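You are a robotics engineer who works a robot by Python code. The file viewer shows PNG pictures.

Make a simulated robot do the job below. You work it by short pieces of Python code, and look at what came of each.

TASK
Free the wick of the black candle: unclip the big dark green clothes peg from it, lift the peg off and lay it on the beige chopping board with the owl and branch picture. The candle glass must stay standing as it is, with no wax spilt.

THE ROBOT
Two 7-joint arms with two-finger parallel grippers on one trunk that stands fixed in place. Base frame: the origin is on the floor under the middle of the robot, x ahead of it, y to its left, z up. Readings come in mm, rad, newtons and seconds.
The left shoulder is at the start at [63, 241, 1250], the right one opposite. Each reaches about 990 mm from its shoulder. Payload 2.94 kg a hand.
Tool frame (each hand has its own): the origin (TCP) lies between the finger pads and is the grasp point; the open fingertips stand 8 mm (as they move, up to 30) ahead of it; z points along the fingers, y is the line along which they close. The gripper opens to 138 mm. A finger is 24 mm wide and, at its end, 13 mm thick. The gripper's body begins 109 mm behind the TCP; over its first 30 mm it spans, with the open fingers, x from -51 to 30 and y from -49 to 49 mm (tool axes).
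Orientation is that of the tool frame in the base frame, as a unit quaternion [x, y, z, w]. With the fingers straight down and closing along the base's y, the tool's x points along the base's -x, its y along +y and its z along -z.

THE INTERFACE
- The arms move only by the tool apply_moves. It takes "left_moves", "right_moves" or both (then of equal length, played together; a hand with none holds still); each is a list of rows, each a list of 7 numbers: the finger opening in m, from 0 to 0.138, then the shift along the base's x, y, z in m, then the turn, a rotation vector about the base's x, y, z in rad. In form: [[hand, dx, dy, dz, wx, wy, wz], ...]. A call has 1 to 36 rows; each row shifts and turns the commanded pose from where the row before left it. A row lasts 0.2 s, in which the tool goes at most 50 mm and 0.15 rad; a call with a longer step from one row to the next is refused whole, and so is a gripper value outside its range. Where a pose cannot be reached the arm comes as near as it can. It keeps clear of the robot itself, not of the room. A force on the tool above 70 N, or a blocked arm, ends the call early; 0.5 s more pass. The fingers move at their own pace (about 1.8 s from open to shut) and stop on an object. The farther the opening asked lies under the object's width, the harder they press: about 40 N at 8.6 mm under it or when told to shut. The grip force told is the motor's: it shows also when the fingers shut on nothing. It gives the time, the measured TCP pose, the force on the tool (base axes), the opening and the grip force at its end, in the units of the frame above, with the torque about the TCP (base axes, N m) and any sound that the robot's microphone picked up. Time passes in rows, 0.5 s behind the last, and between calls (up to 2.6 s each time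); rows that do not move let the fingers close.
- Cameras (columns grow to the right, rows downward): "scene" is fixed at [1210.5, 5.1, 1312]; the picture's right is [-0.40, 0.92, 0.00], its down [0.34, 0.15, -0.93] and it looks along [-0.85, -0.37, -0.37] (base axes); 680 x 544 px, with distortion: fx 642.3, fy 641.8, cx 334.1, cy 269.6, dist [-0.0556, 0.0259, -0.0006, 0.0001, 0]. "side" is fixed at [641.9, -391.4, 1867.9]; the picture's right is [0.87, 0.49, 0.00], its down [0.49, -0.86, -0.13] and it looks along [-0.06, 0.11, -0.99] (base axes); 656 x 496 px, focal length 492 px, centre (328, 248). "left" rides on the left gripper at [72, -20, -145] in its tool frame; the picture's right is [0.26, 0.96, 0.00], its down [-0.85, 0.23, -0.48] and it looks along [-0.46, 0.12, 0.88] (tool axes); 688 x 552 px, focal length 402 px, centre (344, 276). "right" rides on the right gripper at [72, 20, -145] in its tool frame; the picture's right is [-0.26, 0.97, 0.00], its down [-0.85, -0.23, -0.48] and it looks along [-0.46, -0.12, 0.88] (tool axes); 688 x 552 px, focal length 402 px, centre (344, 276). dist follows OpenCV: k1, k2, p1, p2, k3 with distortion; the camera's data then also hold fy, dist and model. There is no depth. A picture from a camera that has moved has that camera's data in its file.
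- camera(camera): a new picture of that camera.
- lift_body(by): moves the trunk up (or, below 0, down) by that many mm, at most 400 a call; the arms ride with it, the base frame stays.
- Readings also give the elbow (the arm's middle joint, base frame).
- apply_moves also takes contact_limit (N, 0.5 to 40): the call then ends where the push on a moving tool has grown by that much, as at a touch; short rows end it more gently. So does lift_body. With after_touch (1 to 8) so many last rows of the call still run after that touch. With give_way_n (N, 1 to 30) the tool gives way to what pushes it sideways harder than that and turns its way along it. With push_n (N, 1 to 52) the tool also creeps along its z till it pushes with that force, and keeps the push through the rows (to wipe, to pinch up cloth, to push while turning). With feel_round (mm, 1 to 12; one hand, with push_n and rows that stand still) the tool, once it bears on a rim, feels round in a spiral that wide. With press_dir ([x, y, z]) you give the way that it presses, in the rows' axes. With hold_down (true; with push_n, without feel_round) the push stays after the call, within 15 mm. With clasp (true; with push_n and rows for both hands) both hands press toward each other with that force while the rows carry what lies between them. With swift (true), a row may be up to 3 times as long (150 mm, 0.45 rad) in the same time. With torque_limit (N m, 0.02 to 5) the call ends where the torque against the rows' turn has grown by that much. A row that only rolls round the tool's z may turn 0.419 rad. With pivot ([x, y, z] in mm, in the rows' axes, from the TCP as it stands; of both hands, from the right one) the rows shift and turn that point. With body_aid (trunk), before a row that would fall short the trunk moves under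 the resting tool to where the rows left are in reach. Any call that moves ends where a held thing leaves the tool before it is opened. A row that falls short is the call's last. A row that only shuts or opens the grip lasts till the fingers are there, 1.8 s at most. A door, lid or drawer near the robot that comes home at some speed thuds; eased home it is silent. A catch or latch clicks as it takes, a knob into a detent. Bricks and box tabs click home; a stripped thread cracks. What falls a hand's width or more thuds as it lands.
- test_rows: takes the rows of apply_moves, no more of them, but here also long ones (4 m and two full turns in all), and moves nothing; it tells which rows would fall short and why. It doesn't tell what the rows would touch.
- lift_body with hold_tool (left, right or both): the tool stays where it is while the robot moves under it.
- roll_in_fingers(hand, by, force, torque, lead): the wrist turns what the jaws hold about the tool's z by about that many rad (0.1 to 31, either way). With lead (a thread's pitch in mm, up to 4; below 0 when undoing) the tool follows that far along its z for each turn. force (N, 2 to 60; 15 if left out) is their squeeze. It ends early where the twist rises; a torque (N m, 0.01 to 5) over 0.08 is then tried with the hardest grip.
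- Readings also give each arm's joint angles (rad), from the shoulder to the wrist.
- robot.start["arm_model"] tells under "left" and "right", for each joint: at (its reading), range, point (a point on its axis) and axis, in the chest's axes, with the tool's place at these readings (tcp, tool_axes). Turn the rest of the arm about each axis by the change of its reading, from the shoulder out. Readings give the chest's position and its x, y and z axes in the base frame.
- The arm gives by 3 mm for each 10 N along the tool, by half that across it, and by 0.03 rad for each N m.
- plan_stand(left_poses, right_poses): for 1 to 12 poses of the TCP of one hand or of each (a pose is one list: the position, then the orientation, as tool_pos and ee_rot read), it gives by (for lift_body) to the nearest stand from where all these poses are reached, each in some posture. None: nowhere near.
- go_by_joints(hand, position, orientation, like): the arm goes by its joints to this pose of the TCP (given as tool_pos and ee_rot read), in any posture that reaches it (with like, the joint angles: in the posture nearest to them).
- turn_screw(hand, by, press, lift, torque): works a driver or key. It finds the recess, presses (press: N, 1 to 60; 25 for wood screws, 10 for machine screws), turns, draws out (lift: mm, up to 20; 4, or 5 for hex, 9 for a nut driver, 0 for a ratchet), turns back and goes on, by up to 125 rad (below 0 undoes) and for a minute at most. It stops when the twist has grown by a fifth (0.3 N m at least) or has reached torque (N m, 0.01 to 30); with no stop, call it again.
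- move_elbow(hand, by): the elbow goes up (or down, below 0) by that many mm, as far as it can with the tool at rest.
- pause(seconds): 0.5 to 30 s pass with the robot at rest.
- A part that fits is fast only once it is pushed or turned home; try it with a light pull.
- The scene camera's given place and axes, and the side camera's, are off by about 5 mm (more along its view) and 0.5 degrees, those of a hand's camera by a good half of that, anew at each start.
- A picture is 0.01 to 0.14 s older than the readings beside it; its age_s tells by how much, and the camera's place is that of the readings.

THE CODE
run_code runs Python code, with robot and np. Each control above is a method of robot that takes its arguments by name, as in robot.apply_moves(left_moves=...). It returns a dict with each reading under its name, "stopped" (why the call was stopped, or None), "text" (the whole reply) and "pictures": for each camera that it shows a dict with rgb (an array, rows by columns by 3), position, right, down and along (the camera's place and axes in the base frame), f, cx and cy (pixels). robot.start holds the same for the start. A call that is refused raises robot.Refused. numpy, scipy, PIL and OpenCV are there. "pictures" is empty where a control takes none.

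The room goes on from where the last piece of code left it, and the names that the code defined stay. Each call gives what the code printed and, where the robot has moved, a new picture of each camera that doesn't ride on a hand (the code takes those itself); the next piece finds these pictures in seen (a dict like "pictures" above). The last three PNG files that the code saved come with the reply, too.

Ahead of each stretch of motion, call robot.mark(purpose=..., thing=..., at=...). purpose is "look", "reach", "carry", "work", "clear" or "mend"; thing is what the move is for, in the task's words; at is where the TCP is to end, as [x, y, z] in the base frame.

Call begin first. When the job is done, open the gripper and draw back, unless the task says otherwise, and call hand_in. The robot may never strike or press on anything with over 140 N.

Request:
begin()

```text
The code runs in /workdir/runs/start0.
time: 0.0
left_tool_pos: [509.6, -15.8, 1178.6]
left_ee_rot: [0.0, 1.0, 0.0, 0.0]
left_wrist_force: [0.8, 0.7, 0.0]
left_torque: [-0.01, 0.03, -0.01]
left_opening: 138.2
left_gripper_force: 0.0
left_joint angles: [1.763, 0.627, -1.079, 1.414, -1.389, 1.843, -1.937]
left_elbow: [422.1, 305.0, 1335.1]
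right_tool_pos: [353.3, -511.6, 1190.7]
right_ee_rot: [0.0, 1.0, 0.0, 0.0]
right_wrist_force: [-0.3, 0.8, -0.2]
right_torque: [-0.02, 0.0, -0.02]
right_opening: 138.3
right_gripper_force: 0.1
right_joint angles: [0.627, 2.351, -0.424, 2.119, 2.3, -1.435, 0.295]
right_elbow: [-5.1, -527.6, 1476.9]
trunk travel left (down, up): [-398.0, 336.0]
chest position: [20.4, -0.3, 1226.9]
chest axes: [[0.9983, 0.0, -0.0576], [0.0, 1.0, 0.0003], [0.0576, -0.0003, 0.9983]]
at 0 s; pictures: scene, side
```

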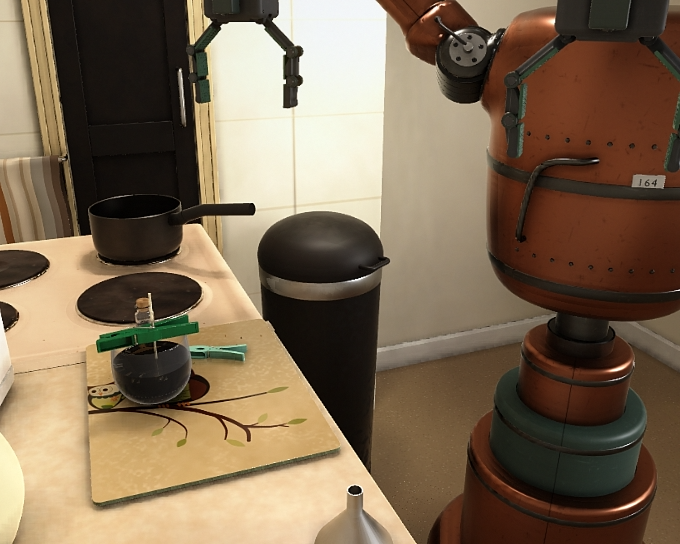

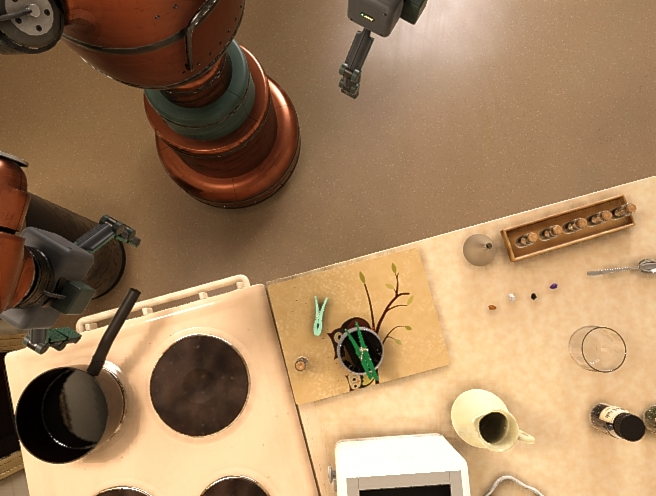

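```python
from PIL import Image
import cv2
P=robot.start['pictures']
print(P.keys())
for k,v in P.items(): print(k,{a:b for a,b in v.items() if a!='rgb'})
def crop(p,box,s,name):
    im=Image.fromarray(p['rgb']).crop(box); im=im.resize((im.width*s,im.height*s),Image.BICUBIC); im.save(name)
crop(P['scene'],(70,270,270,420),5,'a.png')
crop(P['side'],(280,280,420,410),7,'b.png')
print(robot.start['arm_model'])
```

```text
dict_keys(['scene', 'right', 'left', 'side'])
scene {'position': array([1210.5,    5.1, 1312. ]), 'right': array([-0.395 ,  0.9187,  0.    ]), 'down': array([ 0.3374,  0.1451, -0.9301]), 'along': array([-0.8545, -0.3674, -0.3673]), 'f': 642.3, 'cx': 334.1, 'cy': 269.6, 'fy': 641.8, 'dist': array([-0.0556,  0.0259, -0.0006,  0.0001,  0.    ]), 'model': 'radial', 'age_s': 0.032}
right {'position': array([ 281.5, -492.2, 1336. ]), 'right': array([0.2622, 0.965 , 0.001 ]), 'down': array([ 0.849 , -0.2312,  0.4752]), 'along': array([ 0.4587, -0.1238, -0.8799]), 'f': 401.6, 'cx': 344.0, 'cy': 276.0, 'age_s': 0.028}
left {'position': array([ 439.1,  -36. , 1322.4]), 'right': array([-2.631e-01,  9.647e-01,  4.000e-04]), 'down': array([0.8482, 0.2311, 0.4765]), 'along': array([ 0.4597,  0.1256, -0.8792]), 'f': 401.6, 'cx': 344.0, 'cy': 276.0, 'age_s': 0.028}
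side {'position': array([ 641.9, -391.4, 1867.9]), 'right': array([0.8703, 0.4925, 0.    ]), 'down': array([ 0.4883, -0.8628, -0.1308]), 'along': array([-0.0644,  0.1138, -0.9914]), 'f': 491.7, 'cx': 328.0, 'cy': 248.0, 'age_s': 0.043}
{'left': {'at': [1.76331, 0.62675, -1.07792, 1.41424, -1.38841, 1.84237, -1.93766], 'range': [[-1.15192, 2.96706], [-0.40143, 2.56563], [-2.56563, 2.56563], [0.03491, 2.51327], [-2.86234, 2.86234], [-2.00713, 2.00713], [-3.00197, 3.00197]], 'point': [[19.7, 175.3, 0.1], [41.1, 241.6, 24.9], [145.5, 270.0, 55.1], [395.0, 306.3, 133.2], [459.7, 219.4, 172.3], [476.1, -15.4, 236.4], [479.3, -15.4, 181.5]], 'axis': [[0.0001, -0.9554, -0.2952], [-0.1917, -0.2898, 0.9377], [-0.9295, -0.2532, -0.2682], [0.318, -0.1815, -0.9306], [-0.3296, 0.8991, -0.288], [0.9319, 0.3588, 0.0536], [-0.0576, 0.0003, 0.9983]], 'slides': [False, False, False, False, False, False, False], 'tcp': [490.9, -15.4, -20.2], 'tool_axes': [[-0.9983, -0.0001, -0.0576], [-0.0001, 1.0, -0.0003], [0.0576, -0.0003, -0.9983]]}, 'right': {'at': [0.62588, 2.35096, -0.42481, 2.11953, 2.30017, -1.43414, 0.29548], 'range': [[-1.15192, 2.96706], [-0.40143, 2.56563], [-2.56563, 2.56563], [0.03491, 2.51327], [-2.86234, 2.86234], [-2.00713, 2.00713], [-3.00197, 3.00197]], 'point': [[19.7, -174.6, 0.2], [32.5, -247.3, 4.2], [2.0, -330.0, 73.8], [-38.7, -526.6, 245.2], [75.2, -516.4, 257.7], [318.4, -511.1, 239.6], [321.6, -511.1, 184.7]], 'axis': [[-0.0001, -0.9552, 0.2958], [-0.8103, -0.1733, -0.5599], [-0.2708, -0.7365, 0.6199], [-0.1396, 0.6672, 0.7317], [0.9539, 0.289, -0.0815], [0.2912, -0.9565, 0.0169], [0.0576, -0.0002, -0.9983]], 'slides': [False, False, False, False, False, False, False], 'tcp': [333.2, -511.1, -17.0], 'tool_axes': [[-0.9983, -0.0006, -0.0576], [-0.0006, 1.0, -0.0002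], [0.0576, -0.0002, -0.9983]]}}
at 0 s; pictures: a.png, b.png
```

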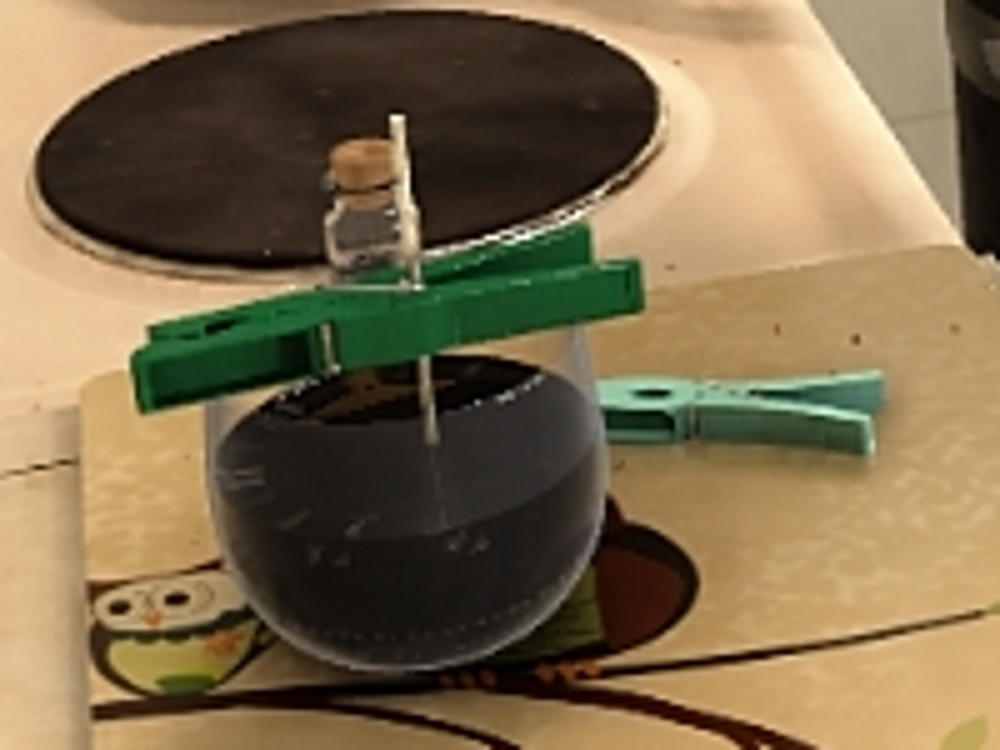

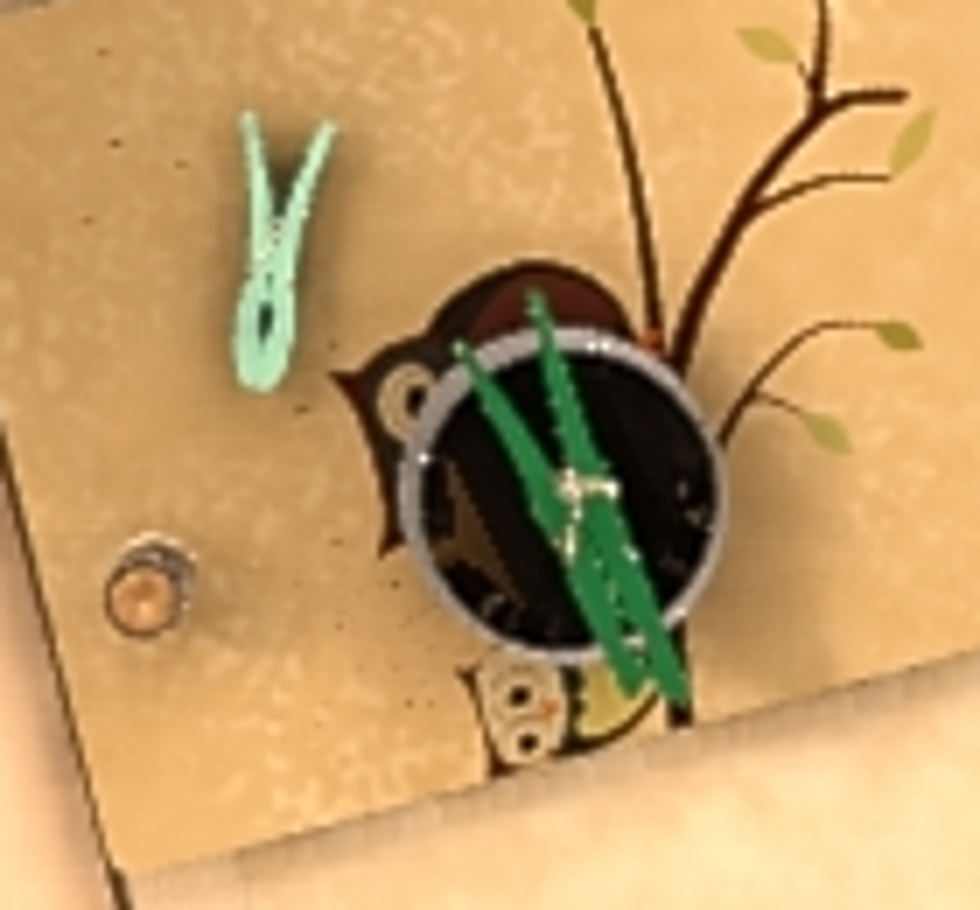

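```python
Image.fromarray(P['left']['rgb']).save('a.png');Image.fromarray(P['right']['rgb']).save('b.png')
def ray(p,u,v):
    if 'dist' in p:
        K=np.array([[p['f'],0,p['cx']],[0,p['fy'],p['cy']],[0,0,1]])
        x,y=cv2.undistortPoints(np.array([[[u,v]]],float),K,np.array(p['dist']))[0,0]
    else: x,y=(u-p['cx'])/p['f'],(v-p['cy'])/p['f']
    d=np.array(p['along'])+x*np.array(p['right'])+y*np.array(p['down'])
    return np.array(p['position'],float),d/np.linalg.norm(d)
def tri(*obs):
    A=np.zeros((3,3));b=np.zeros(3);R=[ray(*o) for o in obs]
    for o,d in R:
        M=np.eye(3)-np.outer(d,d);A+=M;b+=M@o
    X=np.linalg.solve(A,b)
    return X.round(1),[round(float(np.linalg.norm(np.cross(X-o,d))),1) for o,d in R]
def onz(p,u,v,z):
    o,d=ray(p,u,v);return o+d*(z-o[2])/d[2]
def proj(p,X):
    r=np.array(X,float)-p['position'];z=r@p['along'];x=r@p['right']/z;y=r@p['down']/z
    if 'dist' in p:
        k1,k2,p1,p2,k3=p['dist'];r2=x*x+y*y;s=1+k1*r2+k2*r2*r2
        x,y=x*s+2*p1*x*y+p2*(r2+2*x*x),y*s+p1*(r2+2*y*y)+2*p2*x*y
    return np.array([p['cx']+p['f']*x,p['cy']+p.get('fy',p['f'])*y])
sc=lambda x,y:(P['scene'],70+(x+.5)/5-.5,270+(y+.5)/5-.5)
sd=lambda x,y:(P['side'],280+(x+.5)/7-.5,280+(y+.5)/7-.5)
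print('tailL',tri(sc(637,262),sd(533,292)))
print('tailR',tri(sc(587,226),sd(460,347)))
print('jawL',tri(sc(135,354),sd(682,702)))
print('jawR',tri(sc(150,326),sd(630,695)))
print('wick top',tri(sc(397,117),sd(570,487)))
print('cork',tri(sc(360,150),sd(142,597)))
print('mint tail',tri(sc(872,418),sd(332,124)),tri(sc(882,372),sd(247,115)))
print('board',tri((P['scene'],339,447),(P['side'],421,247)),tri((P['scene'],94,502),(P['side'],450,365)))
```

```text
tailL (array([ 691.3, -380.6, 1001.9]), [0.4, 0.4])
tailR (array([ 681.8, -401. , 1002.6]), [0.1, 0.1])
jawL (array([ 771.3, -449.4, 1003.3]), [0.4, 0.4])
jawR (array([ 759.9, -454.7, 1003.3]), [1.1, 1.1])
wick top (array([ 719.3, -417.2, 1041.4]), [1.2, 1.2])
cork (array([ 644.2, -495. ,  988.8]), [1.1, 1.1])
mint tail (array([ 625.4, -366.2,  932.8]), [0.9, 0.9]) (array([ 604.3, -375.5,  933.1]), [0.7, 0.7])
board (array([ 736.6, -193. ,  924.1]), [0.4, 0.4]) (array([ 889.6, -362.3,  919.6]), [0.9, 0.9])
at 0 s; pictures: a.png, b.png
```

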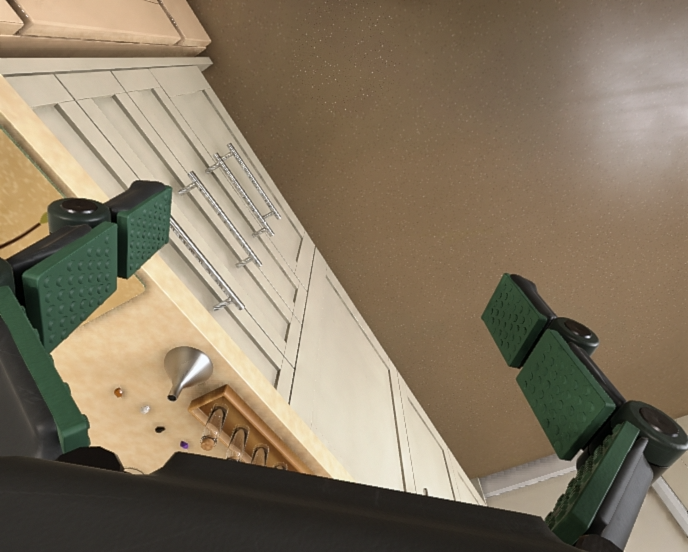

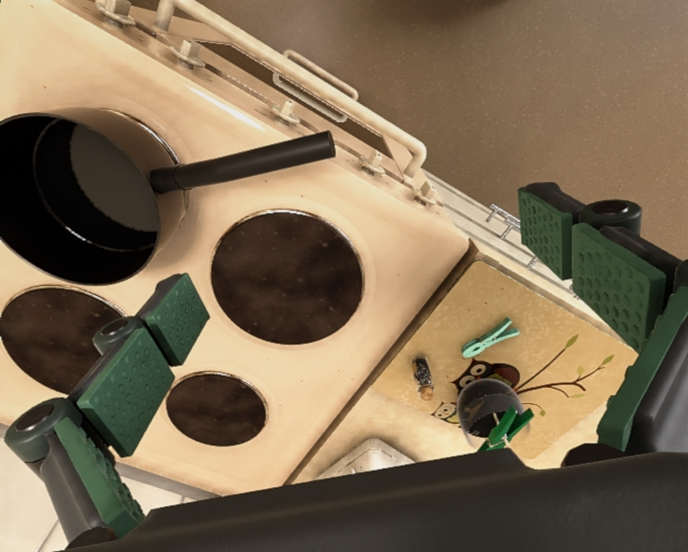

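```python
def avg(cam,n=6):
    ps=[robot.camera(camera=cam)['pictures'][cam] for i in range(n)]
    p=dict(ps[-1]);p['rgb']=np.mean([q['rgb'].astype(float) for q in ps],0).round().astype(np.uint8);return p
S=avg('scene');D=avg('side');Rr=avg('right')
def crop(p,box,s,name,g=1.0):
    a=(255*(p['rgb']/255.)**g).astype(np.uint8)
    im=Image.fromarray(a).crop(box); im=im.resize((im.width*s,im.height*s),Image.LANCZOS); im.save(name)
crop(S,(90,285,210,375),9,'a.png',.7)
crop(D,(330,315,395,390),13,'b.png',.7)
crop(Rr,(440,360,550,460),9,'c.png',.7)
```

```text
at 0 s; pictures: a.png, b.png, c.png
```

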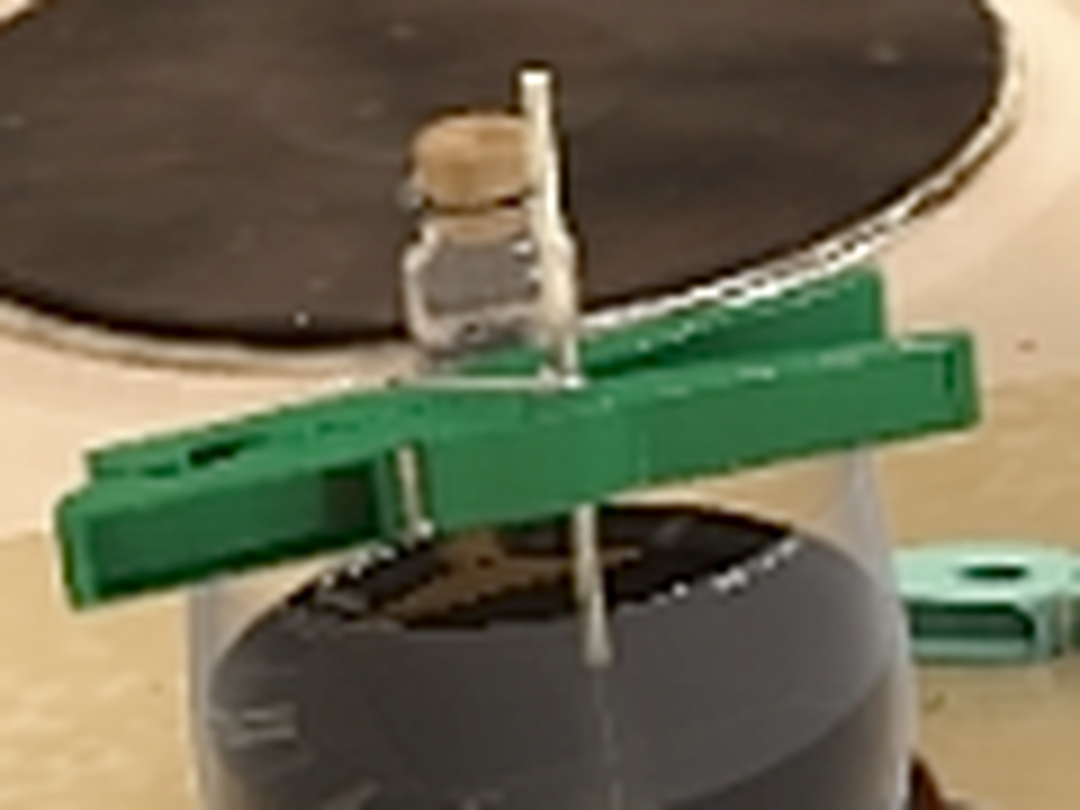

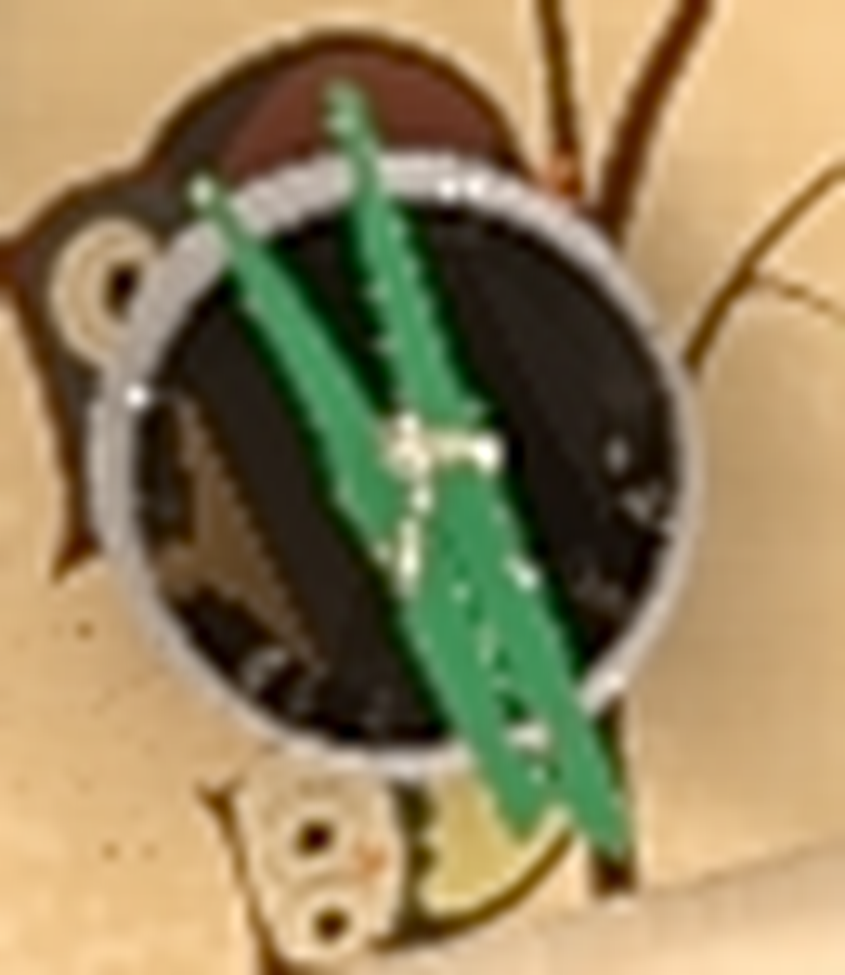

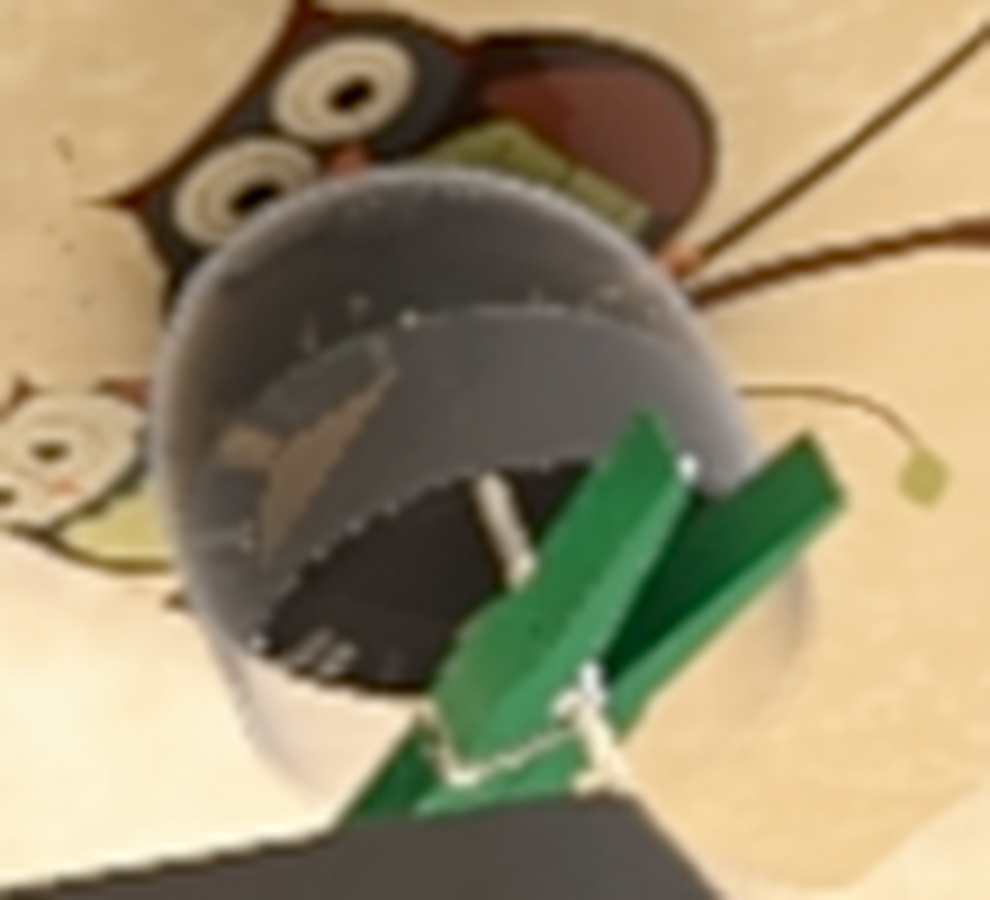

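```python
from scipy.spatial.transform import Rotation as Rot
sc=lambda x,y:(S,90+(x+.5)/9-.5,285+(y+.5)/9-.5)
sd=lambda x,y:(D,330+(x+.5)/13-.5,315+(y+.5)/13-.5)
rh=lambda x,y:(Rr,440+(x+.5)/9-.5,360+(y+.5)/9-.5)
print('tailL top',tri(sc(968,335),sd(340,88),rh(842,497)),tri(sc(968,335),sd(340,88)))
print('tailR top',tri(sc(875,268),sd(200,185),rh(690,468)))
print('tailL bot',tri(sc(977,422),rh(808,433)))
print('coil',tri(sc(570,380),sd(405,450),rh(585,705)))
print('wick top',tri(sc(535,75),sd(487,452)))
print('wick base',tri(sc(598,662),rh(485,480)))
print('jawL',tri(sc(62,500),sd(612,855)),'jawR',tri(sc(90,458),sd(522,838)))
for nm,z,pts in [('belly',960,[(90,450),(705,470),(400,152),(400,775)])]:
    print([onz(*sd(*q),z).round(1) for q in pts])
print('board corners',[onz(D,*q,922).round(0) for q in [(421,247),(450,365),(298,405),(267,283)]])
print('appliance',[onz(D,*q,1080).round(0) for q in [(337,441),(440,434),(466,460)]])
def smooth(n):
    t=np.linspace(0,1,n+1);s=t*t*(3-2*t);return np.diff(s)
def rows(d,w,n,g0,g1=None):
    g1=g0 if g1 is None else g1
    return [[float(g1)/1000]+list(np.array(d)*k/1000)+list(np.array(w)*k) for k in smooth(n)]
yaw=np.arctan2(-61,79)
r=rows(np.array([684,-389,1095])-np.array(robot.start['right_tool_pos']),[0,0,yaw],14,50)
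print(robot.test_rows(right_moves=r)['text'])
```

```text
tailL top (array([ 691.1, -378.6, 1002.5]), [2.0, 1.7, 3.6]) (array([ 691.3, -380.6, 1002.2]), [0.3, 0.3])
tailR top (array([ 680.9, -398.5, 1003. ]), [2.8, 2.3, 4.9])
tailL bot (array([ 692.4, -377. ,  991.1]), [2.5, 2.5])
coil (array([ 721.6, -414.7, 1003. ]), [1.7, 3.0, 4.5])
wick top (array([ 727.1, -411.7, 1045.5]), [0.3, 0.3])
wick base (array([ 722.2, -413.5,  964.4]), [3.2, 3.2])
jawL (array([ 770.9, -450.2, 1003.3]), [0.2, 0.2]) jawR (array([ 760.2, -454.8, 1002.7]), [1.0, 1.0])
[array([ 687.4, -440.6,  960. ]), array([ 763.4, -400.8,  960. ]), array([ 705.1, -383.4,  960. ]), array([ 746.5, -458. ,  960. ])]
board corners [array([ 737., -192.,  922.]), array([ 890., -363.,  922.]), array([ 677., -567.,  922.]), array([ 512., -400.,  922.])]
appliance [array([ 750., -554., 1080.]), array([ 883., -467., 1080.]), array([ 935., -482., 1080.])]
every row is in reach
at 0 s; pictures: scene, side
```

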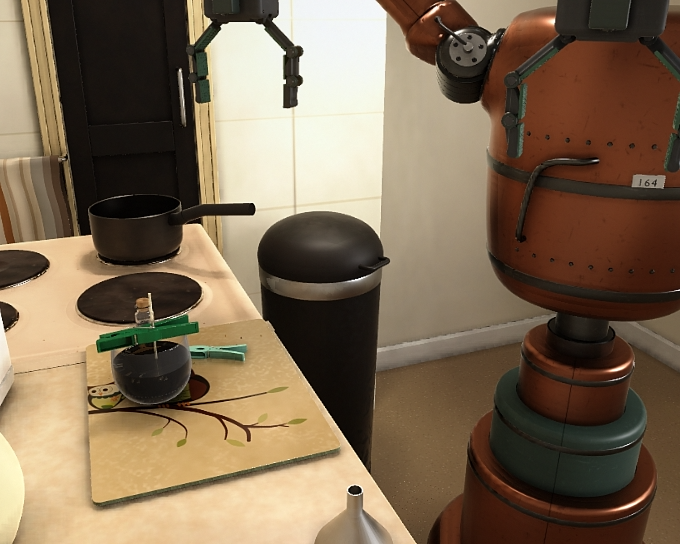

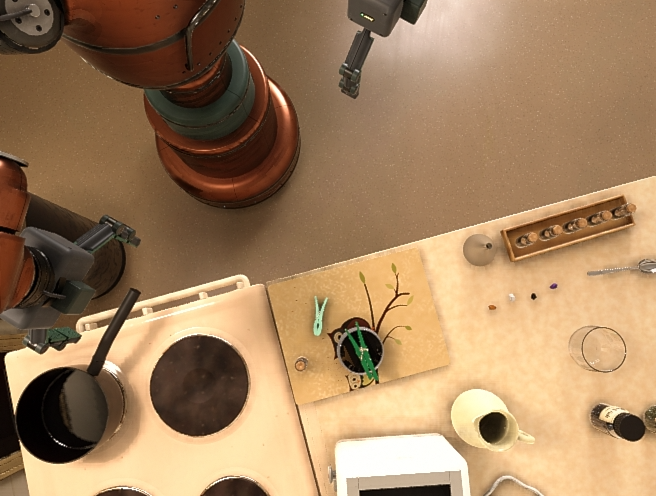

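```python
robot.mark(purpose="reach",thing="big dark green clothes peg",at=[685,-389,1075])
r=rows(np.array([685,-389,1075])-np.array(robot.start['right_tool_pos']),[0,0,yaw],15,44)
o=robot.apply_moves(right_moves=r);print(o['text'])
R1=avg('right');S1=avg('scene')
Image.fromarray(R1['rgb']).save('a.png')
c=proj(R1,[720,-415,1000]).astype(int);print(c)
b1=(c[0]-90,c[1]-90,c[0]+90,c[1]+90);print(b1)
crop(R1,b1,6,'b.png',.7)
crop(S1,(80,200,280,400),5,'c.png',.7)
```

```text
time: 5.3
left_tool_pos: [509.9, -15.8, 1178.3]
left_ee_rot: [0.0, 1.0, 0.0, 0.0]
left_wrist_force: [-0.7, 0.1, -0.5]
left_torque: [-0.03, 0.01, 0.01]
left_opening: 138.2
left_gripper_force: 0.1
left_joint angles: [1.763, 0.627, -1.079, 1.414, -1.389, 1.843, -1.937]
left_elbow: [422.1, 305.0, 1335.1]
right_tool_pos: [685.3, -388.3, 1073.9]
right_ee_rot: [0.323, 0.946, -0.001, -0.001]
right_wrist_force: [0.7, 0.1, 0.4]
right_torque: [-0.01, 0.03, 0.01]
right_opening: 44.0
right_gripper_force: 0.1
right_joint angles: [1.51, 1.129, -1.222, 1.358, 1.696, -1.658, 1.215]
right_elbow: [341.6, -491.0, 1299.9]
right joints allow a turn about the tool's z of: [1.745, -4.189]
trunk travel left (down, up): [-398.0, 336.0]
chest position: [20.5, -0.2, 1227.0]
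chest axes: [[0.9983, 0.0, -0.0577], [0.0, 1.0, 0.0002], [0.0577, -0.0002, 0.9983]]
[362 273]
(np.int64(272), np.int64(183), np.int64(452), np.int64(363))
at 5 s; pictures: scene, side, a.png, b.png, c.png
```

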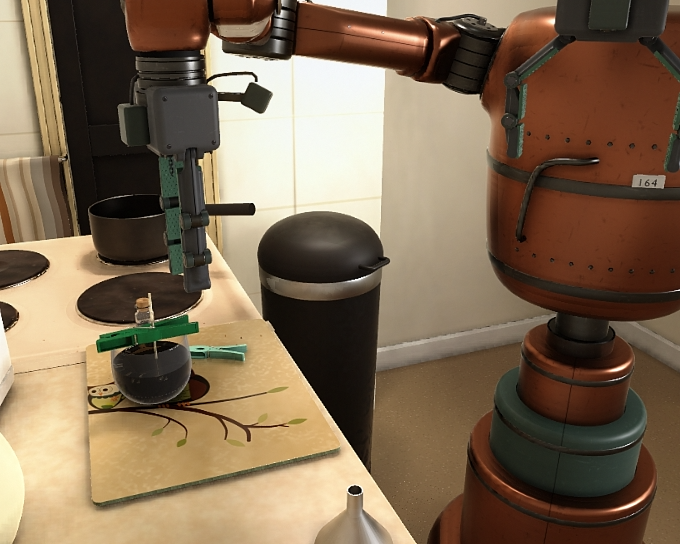

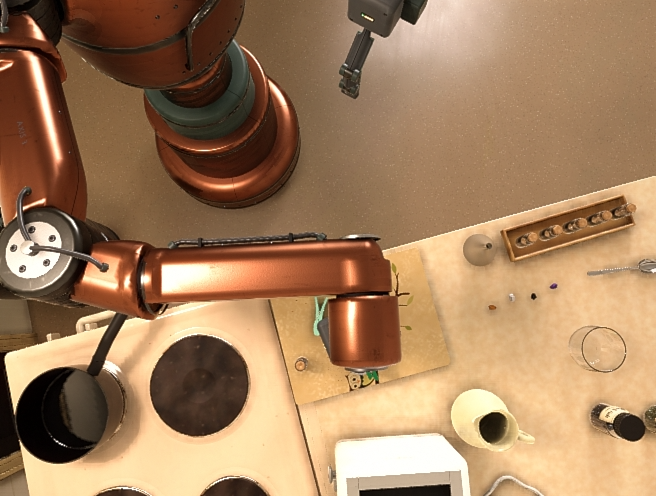

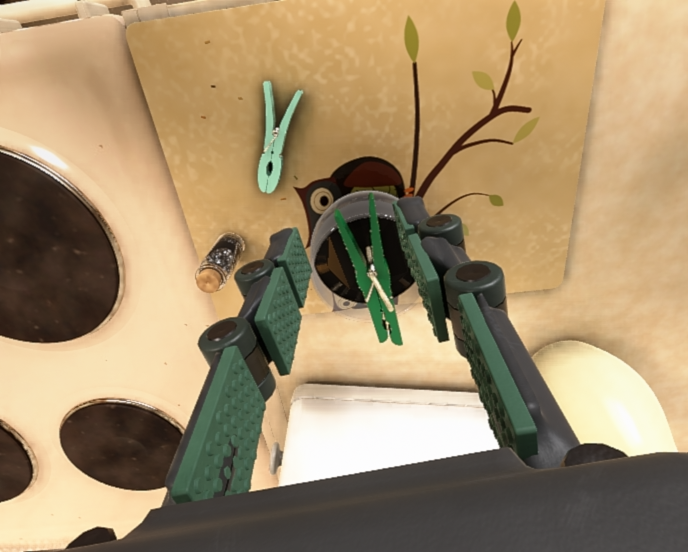

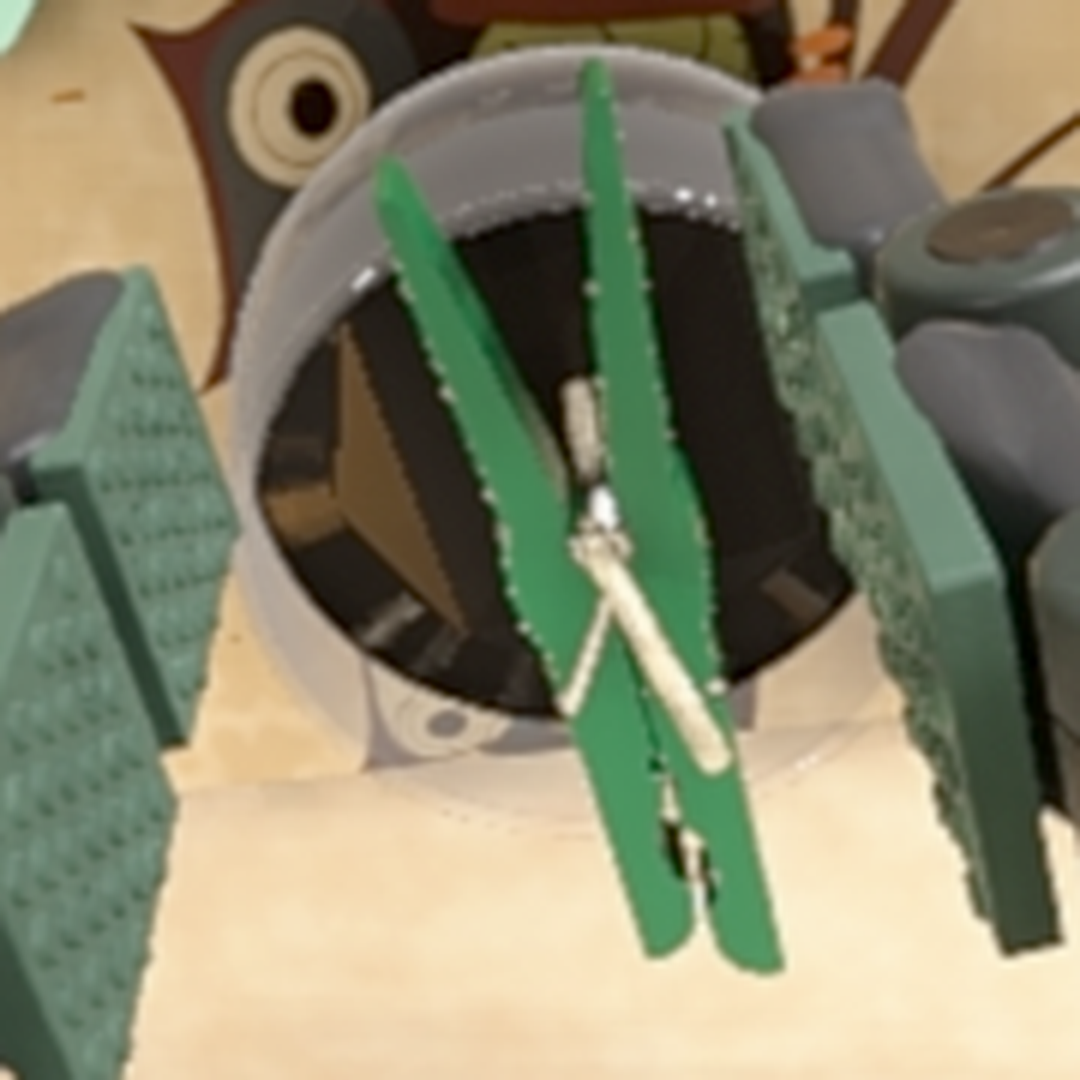

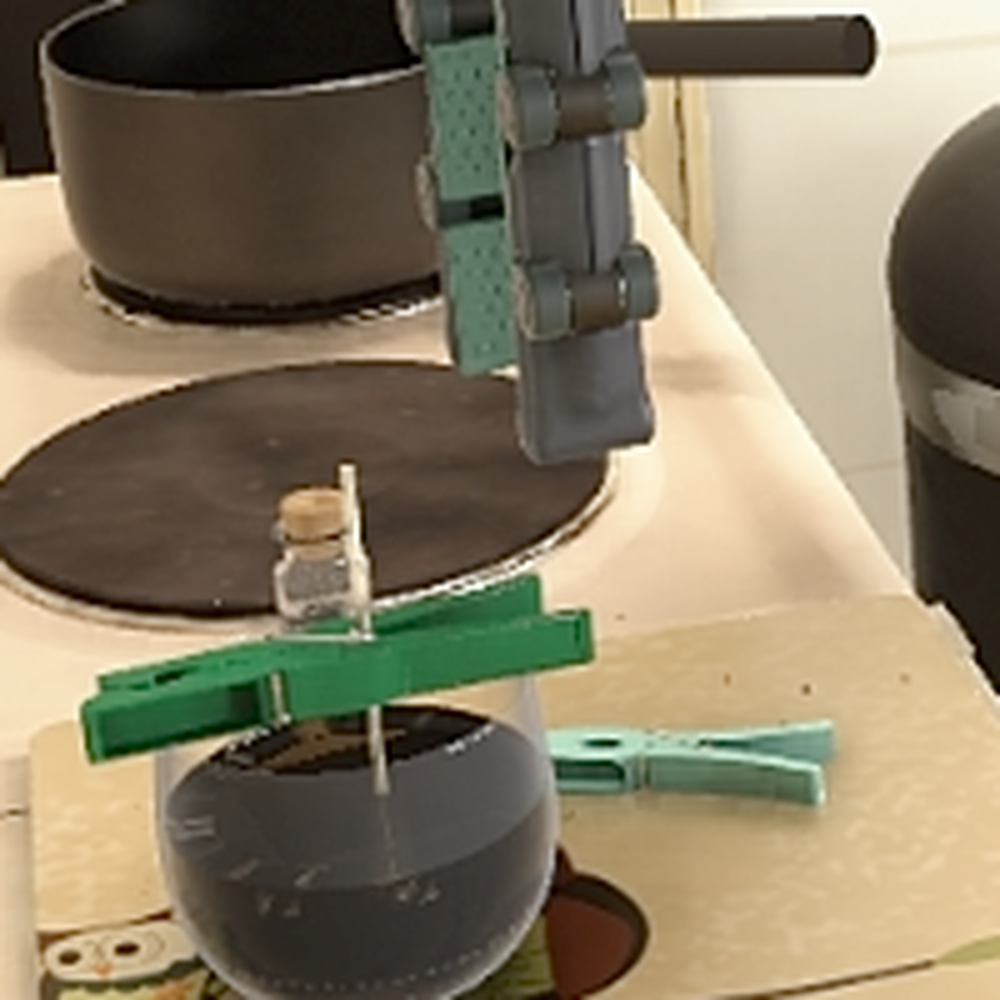

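```python
h=lambda x,y:(R1,b1[0]+(x+.5)/6-.5,b1[1]+(y+.5)/6-.5)
s1=lambda x,y:(S1,80+(x+.5)/5-.5,200+(y+.5)/5-.5)
T=np.array(o['right_tool_pos']);Q=Rot.from_quat(o['right_ee_rot']).as_matrix()
tool=lambda X:(Q.T@(np.array(X)-T)).round(1)
print('cam in tool',tool(R1['position']))
def show(n,*obs):
    X,e=tri(*obs);print(n,X,e,'tool',tool(X));return X
show('tailL',h(594,75),sc(968,335))
show('tailR',h(385,200),sc(875,268))
show('coil',h(600,548),sc(570,380))
show('wicktop',h(715,760),sc(535,75))
show('wickbase',h(578,388),sc(598,662))
show('jawL',h(780,968),sc(62,500))
show('jawR',h(650,955),sc(90,458))
show('fingerR far tip',h(242,525),s1(462,377))
show('fingerR far pad top',h(187,742),s1(442,226))
show('fingerL near tip outer',h(895,88),s1(652,445))
print('with first hand view')
show('tailL',h(594,75),rh(842,497));show('tailR',h(385,200),rh(690,468));show('coil',h(600,548),rh(585,705))
def ontool(ob,ax,val):
    oo,d=ray(*ob);oo=Q.T@(oo-T);d=Q.T@d;return (oo+d*(val-oo[ax])/d[ax]).round(1)
print('R near tip',ontool(h(146,268),0,12),ontool(h(146,268),1,-22))
print('R far tip',ontool(h(242,525),0,-12),ontool(h(242,525),1,-22))
print('L near tip',ontool(h(725,122),0,12))
for z in (26,28,30): print(z,[ontool(h(*q),2,z) for q in [(146,268),(242,525),(725,122)]])
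rim=[(262,480),(300,370),(365,295),(470,235),(560,212),(680,210),(740,222),(560,830),(480,815),(820,758),(320,700)]
for z in (988,991,994):
    pts=np.array([onz(*h(*q),z)[:2] for q in rim[1:-1]])
    A=np.c_[2*pts,np.ones(len(pts))];s=np.linalg.lstsq(A,(pts**2).sum(1),rcond=None)[0];rr=np.sqrt(s[2]+s[0]**2+s[1]**2)
    print(z,s[:2].round(1),rr.round(1),(np.linalg.norm(pts-s[:2],axis=1)-rr).round(1))
for n,q in [('tailL',(594,75)),('tailL out',(612,80)),('tailR',(385,200)),('tailR out',(375,200)),('coil',(600,548)),('gap',(698,890)),('Lmid',(650,285)),('Rmid',(445,385)),('Lpiv',(706,530)),('Rpiv',(505,570))]:
    print(n,tool(onz(*h(*q),1003)))
```

```text
cam in tool [  72.1   19.4 -146. ]
tailL [ 693.3 -375.6 1003.3] [3.2, 3.2] tool [ 1.3 15.1 70.6]
tailR [ 684.6 -396.1 1004.5] [2.5, 2.5] tool [-4.3 -6.4 69.4]
coil [ 724.1 -412.5 1003.9] [2.0, 2.0] tool [-45.6   4.8  69.9]
wicktop [ 729.4 -407.2 1045.9] [2.6, 2.6] tool [-46.5  12.1  27.9]
wickbase [ 723.8 -412.8  965.5] [2.6, 2.6] tool [-45.6   4.4 108.3]
jawL [ 774.6 -442.9 1004.6] [3.4, 3.4] tool [-104.1   11.6   69.1]
jawR [ 762.4 -450.7 1002.9] [2.9, 2.9] tool [-99.3  -2.   70.9]
fingerR far tip [ 683.2 -412.2 1048.1] [2.6, 2.6] tool [-13.  -20.1  25.8]
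fingerR far pad top [ 682.2 -413.4 1081.8] [3.6, 3.6] tool [-12.9 -21.8  -7.9]
fingerL near tip outer [ 699.8 -352.5 1049.3] [1.8, 1.8] tool [10.4 37.3 24.5]
with first hand view
tailL [ 692.8 -373.9  999.7] [0.5, 0.5] tool [ 2.8 16.2 74.2]
tailR [ 683.5 -394.   999.9] [1.2, 1.2] tool [-2.2 -5.4 74. ]
coil [ 723.3 -410.6 1001.2] [0.9, 0.9] tool [-43.8   5.8  72.6]
R near tip [ 12.  -19.8  27.7] [  8.6 -22.   37.6]
R far tip [-12.  -19.6  29.4] [-17.1 -22.   40. ]
L near tip [12.  25.6 27.1]
26 [array([ 12.6, -19.4,  26. ]), array([-10.4, -18.9,  26. ]), array([12.4, 25.5, 26. ])]
28 [array([ 11.9, -19.8,  28. ]), array([-11.3, -19.3,  28. ]), array([11.7, 25.6, 28. ])]
30 [array([ 11.2, -20.3,  30. ]), array([-12.3, -19.8,  30. ]), array([11. , 25.7, 30. ])]
988 [ 728.7 -415.4] 38.3 [-0.   0.1 -0.2 -0.3  0.1  0.3  0.1  0.1 -0.2]
991 [ 727.6 -414.3] 37.8 [-0.   0.1 -0.2 -0.3  0.1  0.3  0.1  0.1 -0.2]
994 [ 726.5 -413.2] 37.3 [-0.   0.1 -0.2 -0.3  0.1  0.3  0.1  0.1 -0.2]
tailL [ 4.4 16.4 70.9]
tailL out [ 3.5 17.9 70.9]
tailR [-2.3 -5.5 70.9]
tailR out [-2.1 -6.4 70.9]
coil [-43.9   5.6  70.8]
gap [-88.4   6.2  70.8]
Lmid [-17.2  16.8  70.8]
Rmid [-22.3  -5.   70.9]
Lpiv [-44.7  16.5  70.8]
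Rpiv [-43.9  -4.4  70.9]
at 5 s; pictures: none, as the robot has not moved
```

```python
d=Q@np.array([-4,2.4,0]);d[2]=-51.5
robot.mark(purpose="reach",thing="big dark green clothes peg",at=list((T+d).round(1)))
o=robot.apply_moves(right_moves=rows(d,[0,0,0],9,36),contact_limit=4);print(o['text'])
R2=avg('right');S2=avg('scene')
T=np.array(o['right_tool_pos']);Q=Rot.from_quat(o['right_ee_rot']).as_matrix()
b2=(260,190,480,420)
crop(R2,b2,5,'b.png',.7)
crop(S2,(120,280,230,370),10,'c.png',.7)
```

```text
time: 8.4
left_tool_pos: [509.9, -15.8, 1178.3]
left_ee_rot: [0.0, 1.0, 0.0, 0.0]
left_wrist_force: [-0.5, -1.9, 0.2]
left_torque: [0.0, -0.04, -0.02]
left_opening: 138.2
left_gripper_force: 0.1
left_joint angles: [1.763, 0.627, -1.079, 1.414, -1.389, 1.841, -1.937]
left_elbow: [422.1, 305.0, 1335.1]
right_tool_pos: [689.2, -390.2, 1023.5]
right_ee_rot: [0.323, 0.946, 0.0, -0.002]
right_wrist_force: [-0.3, 0.2, -0.3]
right_torque: [-0.01, 0.02, 0.02]
right_opening: 35.9
right_gripper_force: 0.0
right_joint angles: [1.452, 1.11, -1.26, 1.361, 1.672, -1.569, 1.213]
right_elbow: [345.5, -488.5, 1278.3]
right joints allow a turn about the tool's z of: [1.745, -4.189]
trunk travel left (down, up): [-398.0, 336.0]
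chest position: [20.5, -0.2, 1227.1]
chest axes: [[0.9983, 0.0, -0.0576], [0.0, 1.0, 0.0002], [0.0576, -0.0002, 0.9983]]
at 8 s; pictures: scene, side, b.png, c.png
```

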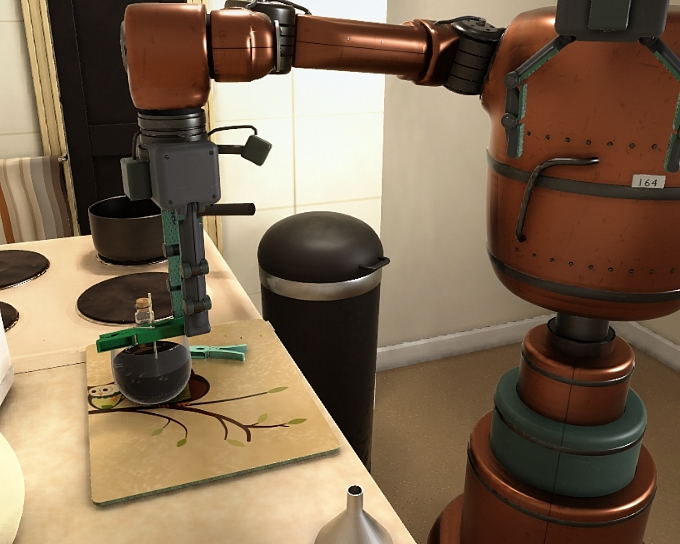

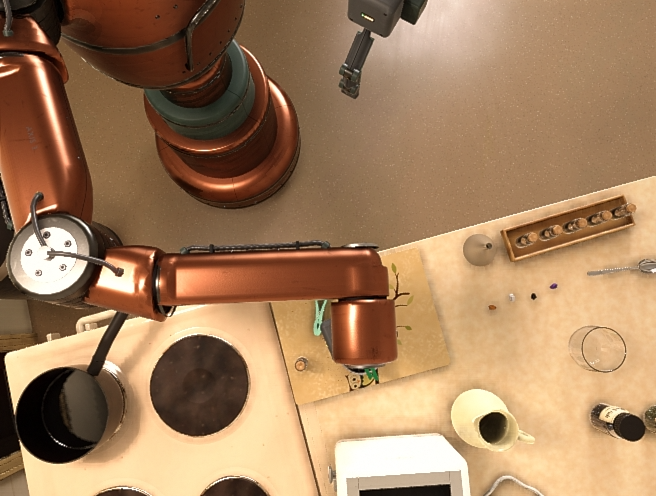

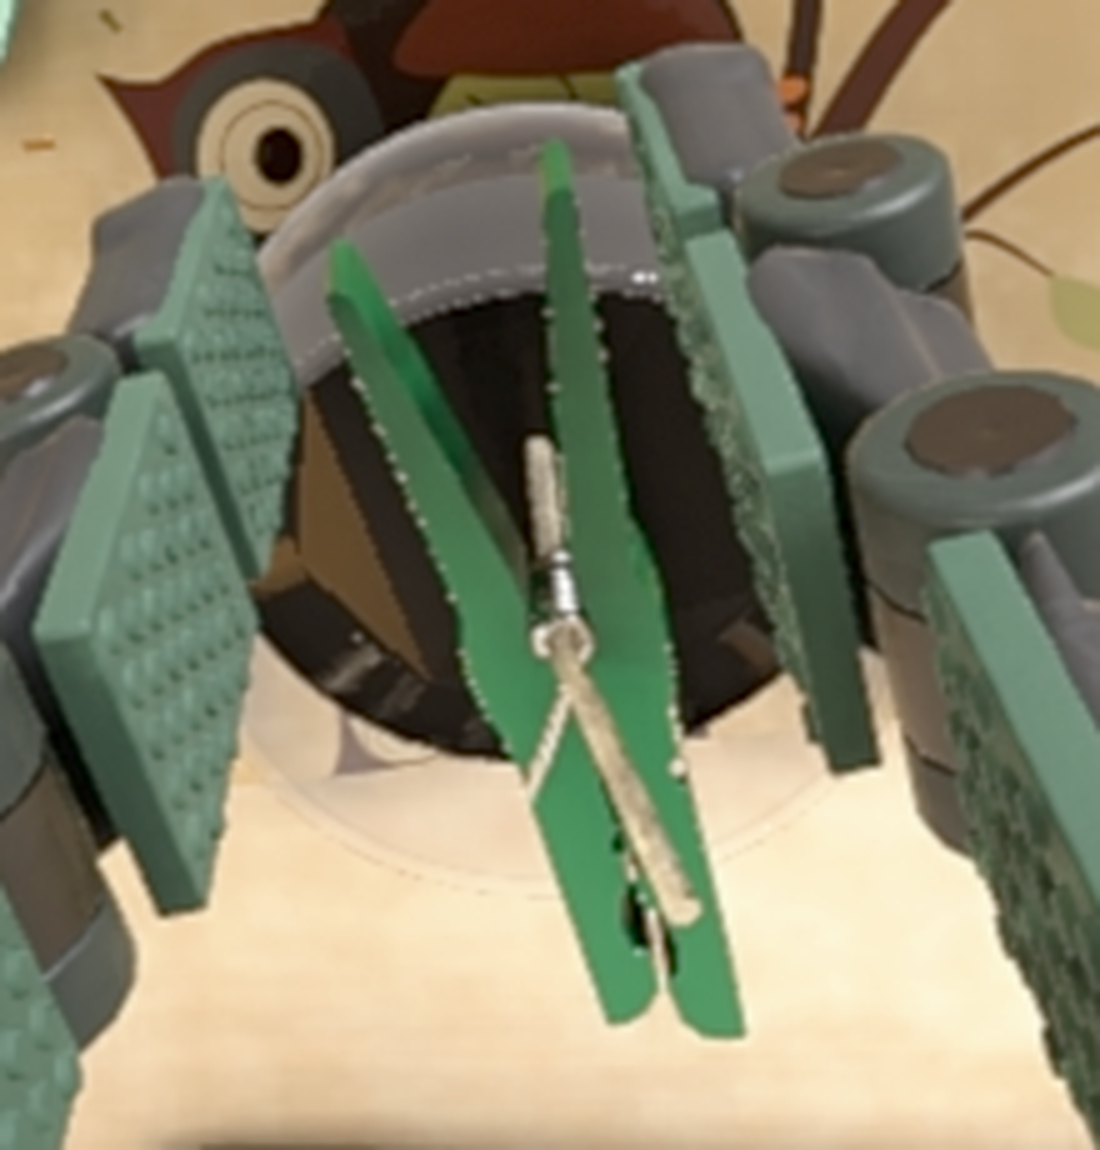

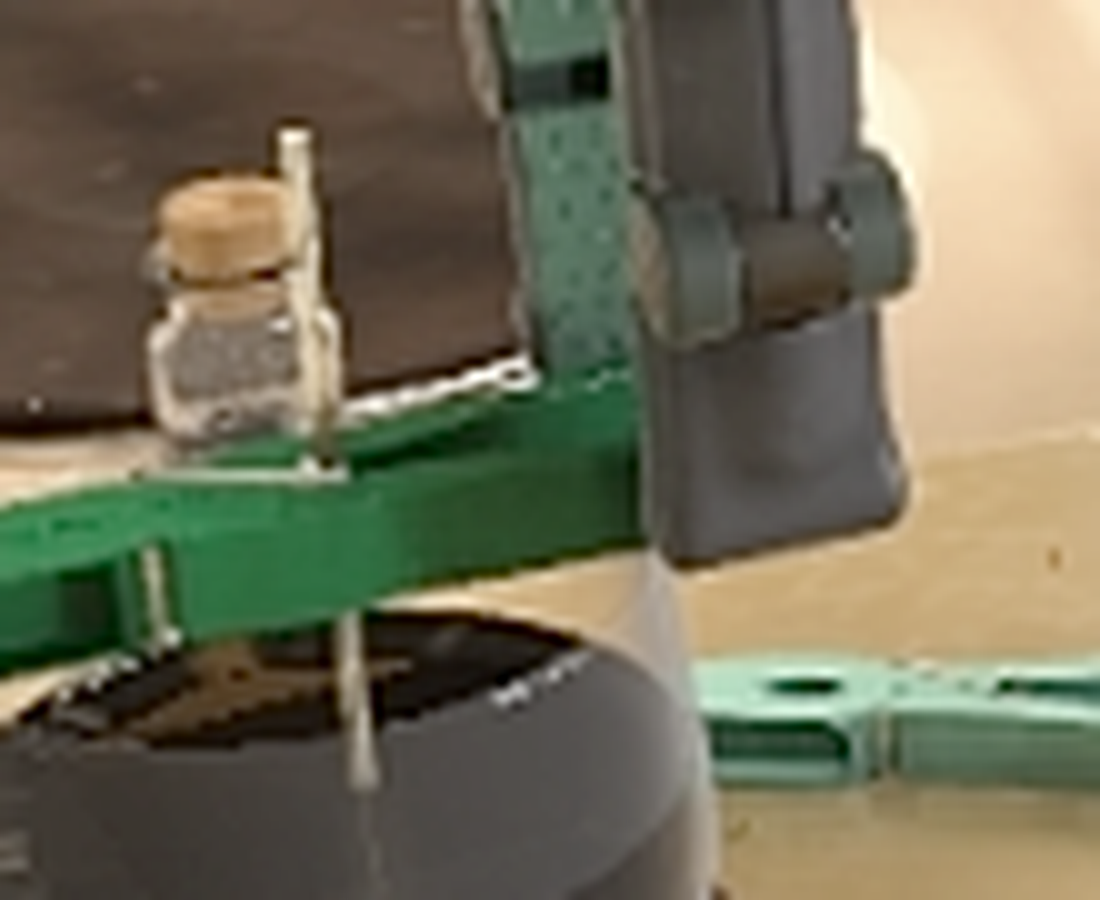

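```python
h2=lambda x,y:(R2,b2[0]+(x+.5)/5-.5,b2[1]+(y+.5)/5-.5)
s2=lambda x,y:(S2,120+(x+.5)/10-.5,280+(y+.5)/10-.5)
print('cam',tool(R2['position']))
show('tailL',h2(558,195),h(594,95));show('tailR',h2(338,297),h(385,200));show('coil',h2(562,640),h(600,548))
show('jawL',h2(744,1035),h(782,968));show('jawR',h2(612,1022),h(650,957));show('wick',h2(683,912),h(715,760))
print('scene')
show('tailL',h2(558,195),sc(968,335));show('tailR',h2(338,297),sc(875,268));show('coil',h2(562,640),sc(570,380))
show('tailL bot',h2(553,145),sc(977,422))
show('finger L outer tip',h2(762,47),s2(903,520))
show('R far pad top',h2(256,575),s2(522,115))
for z in (26,28,30): print(z,[ontool(h2(*q),2,z) for q in [(226,180),(301,392),(616,72)]])
for n,q in [('tailL out',(570,195)),('tailR out',(329,297)),('coil',(562,640)),('Lmid',(605,355)),('Rmid',(385,455)),('gap',(662,975))]:
    print(n,ontool(h2(*q),2,21))
```

```text
cam [  73.5   20.6 -145.2]
tailL [ 691.9 -373.5 1006.7] [0.1, 0.1] tool [ 8.  14.9 16.8]
tailR [ 683.4 -394.1 1003.4] [0.1, 0.1] tool [ 2.1 -6.6 20.1]
coil [ 723.1 -410.8 1003.2] [0.2, 0.2] tool [-39.5   4.5  20.1]
jawL [ 774.1 -440.9 1001.5] [0.2, 0.2] tool [-98.3  11.8  21.6]
jawR [ 762.2 -449.7  999.7] [0.2, 0.2] tool [-94.2  -2.4  23.4]
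wick [ 729.3 -406.3 1042.5] [0.2, 0.2] tool [-41.5  11.8 -19.2]
scene
tailL [ 694.  -376.5 1003.5] [2.2, 2.2] tool [ 4.5 13.8 20. ]
tailR [ 684.3 -396.4 1004.1] [2.6, 2.6] tool [ 0.  -7.9 19.4]
coil [ 723.9 -412.8 1003.5] [2.0, 2.0] tool [-41.4   3.4  19.8]
tailL bot [ 694.  -376.2  991.8] [2.3, 2.3] tool [ 4.6 14.1 31.7]
finger L outer tip [ 700.7 -356.1  999.1] [2.1, 2.1] tool [11.7 34.  24.4]
R far pad top [ 687.6 -410.9 1030.4] [3.0, 3.0] tool [-11.4 -17.4  -6.9]
26 [array([ 13.6, -14.3,  26. ]), array([ -9. , -13.9,  26. ]), array([14.3, 22.2, 26. ])]
28 [array([ 12.9, -14.7,  28. ]), array([ -9.9, -14.3,  28. ]), array([13.6, 22.2, 28. ])]
30 [array([ 12.2, -15.1,  30. ]), array([-10.9, -14.7,  30. ]), array([12.9, 22.2, 30. ])]
tailL out [ 6.  15.7 21. ]
tailR out [ 2.1 -7.7 21. ]
coil [-40.1   4.2  21. ]
Lmid [-10.2  15.3  21. ]
Rmid [-15.1  -7.2  21. ]
gap [-86.4   4.6  21. ]
at 8 s; pictures: none, as the robot has not moved
```

```python
robot.mark(purpose="work",thing="big dark green clothes peg",at=list((T+[0,0,-1]).round(1)))
r=[[g/1000,0,0,dz/1000,0,0,0] for g,dz in [(30,-1),(26,0),(22,0),(18,0),(14,0),(10,0),(10,0),(10,0)]]
o=robot.apply_moves(right_moves=r)
def rep(o):
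    print(o['stopped']);print('\n'.join(l for l in o['text'].split('\n') if not l.startswith(('left','chest','trunk'))))
rep(o)
R3=avg('right');S3=avg('scene')
T=np.array(o['right_tool_pos']);Q=Rot.from_quat(o['right_ee_rot']).as_matrix()
crop(R3,b2,5,'b.png',.7)
crop(S3,(80,280,230,410),7,'c.png',.7)
```

```text
None
time: 10.7
right_tool_pos: [690.4, -390.7, 1022.7]
right_ee_rot: [0.323, 0.947, 0.003, -0.001]
right_wrist_force: [-1.2, -0.2, 0.0]
right_mean force: [-0.58, 0.12, -0.05]
right_torque: [0.0, 0.03, -0.01]
right_opening: 15.5
right_gripper_force: 19.5
right_joint angles: [1.447, 1.114, -1.257, 1.361, 1.674, -1.566, 1.211]
right_elbow: [344.3, -489.6, 1276.1]
right joints allow a turn about the tool's z of: [1.745, -4.189]
at 11 s; pictures: scene, side, b.png, c.png
```

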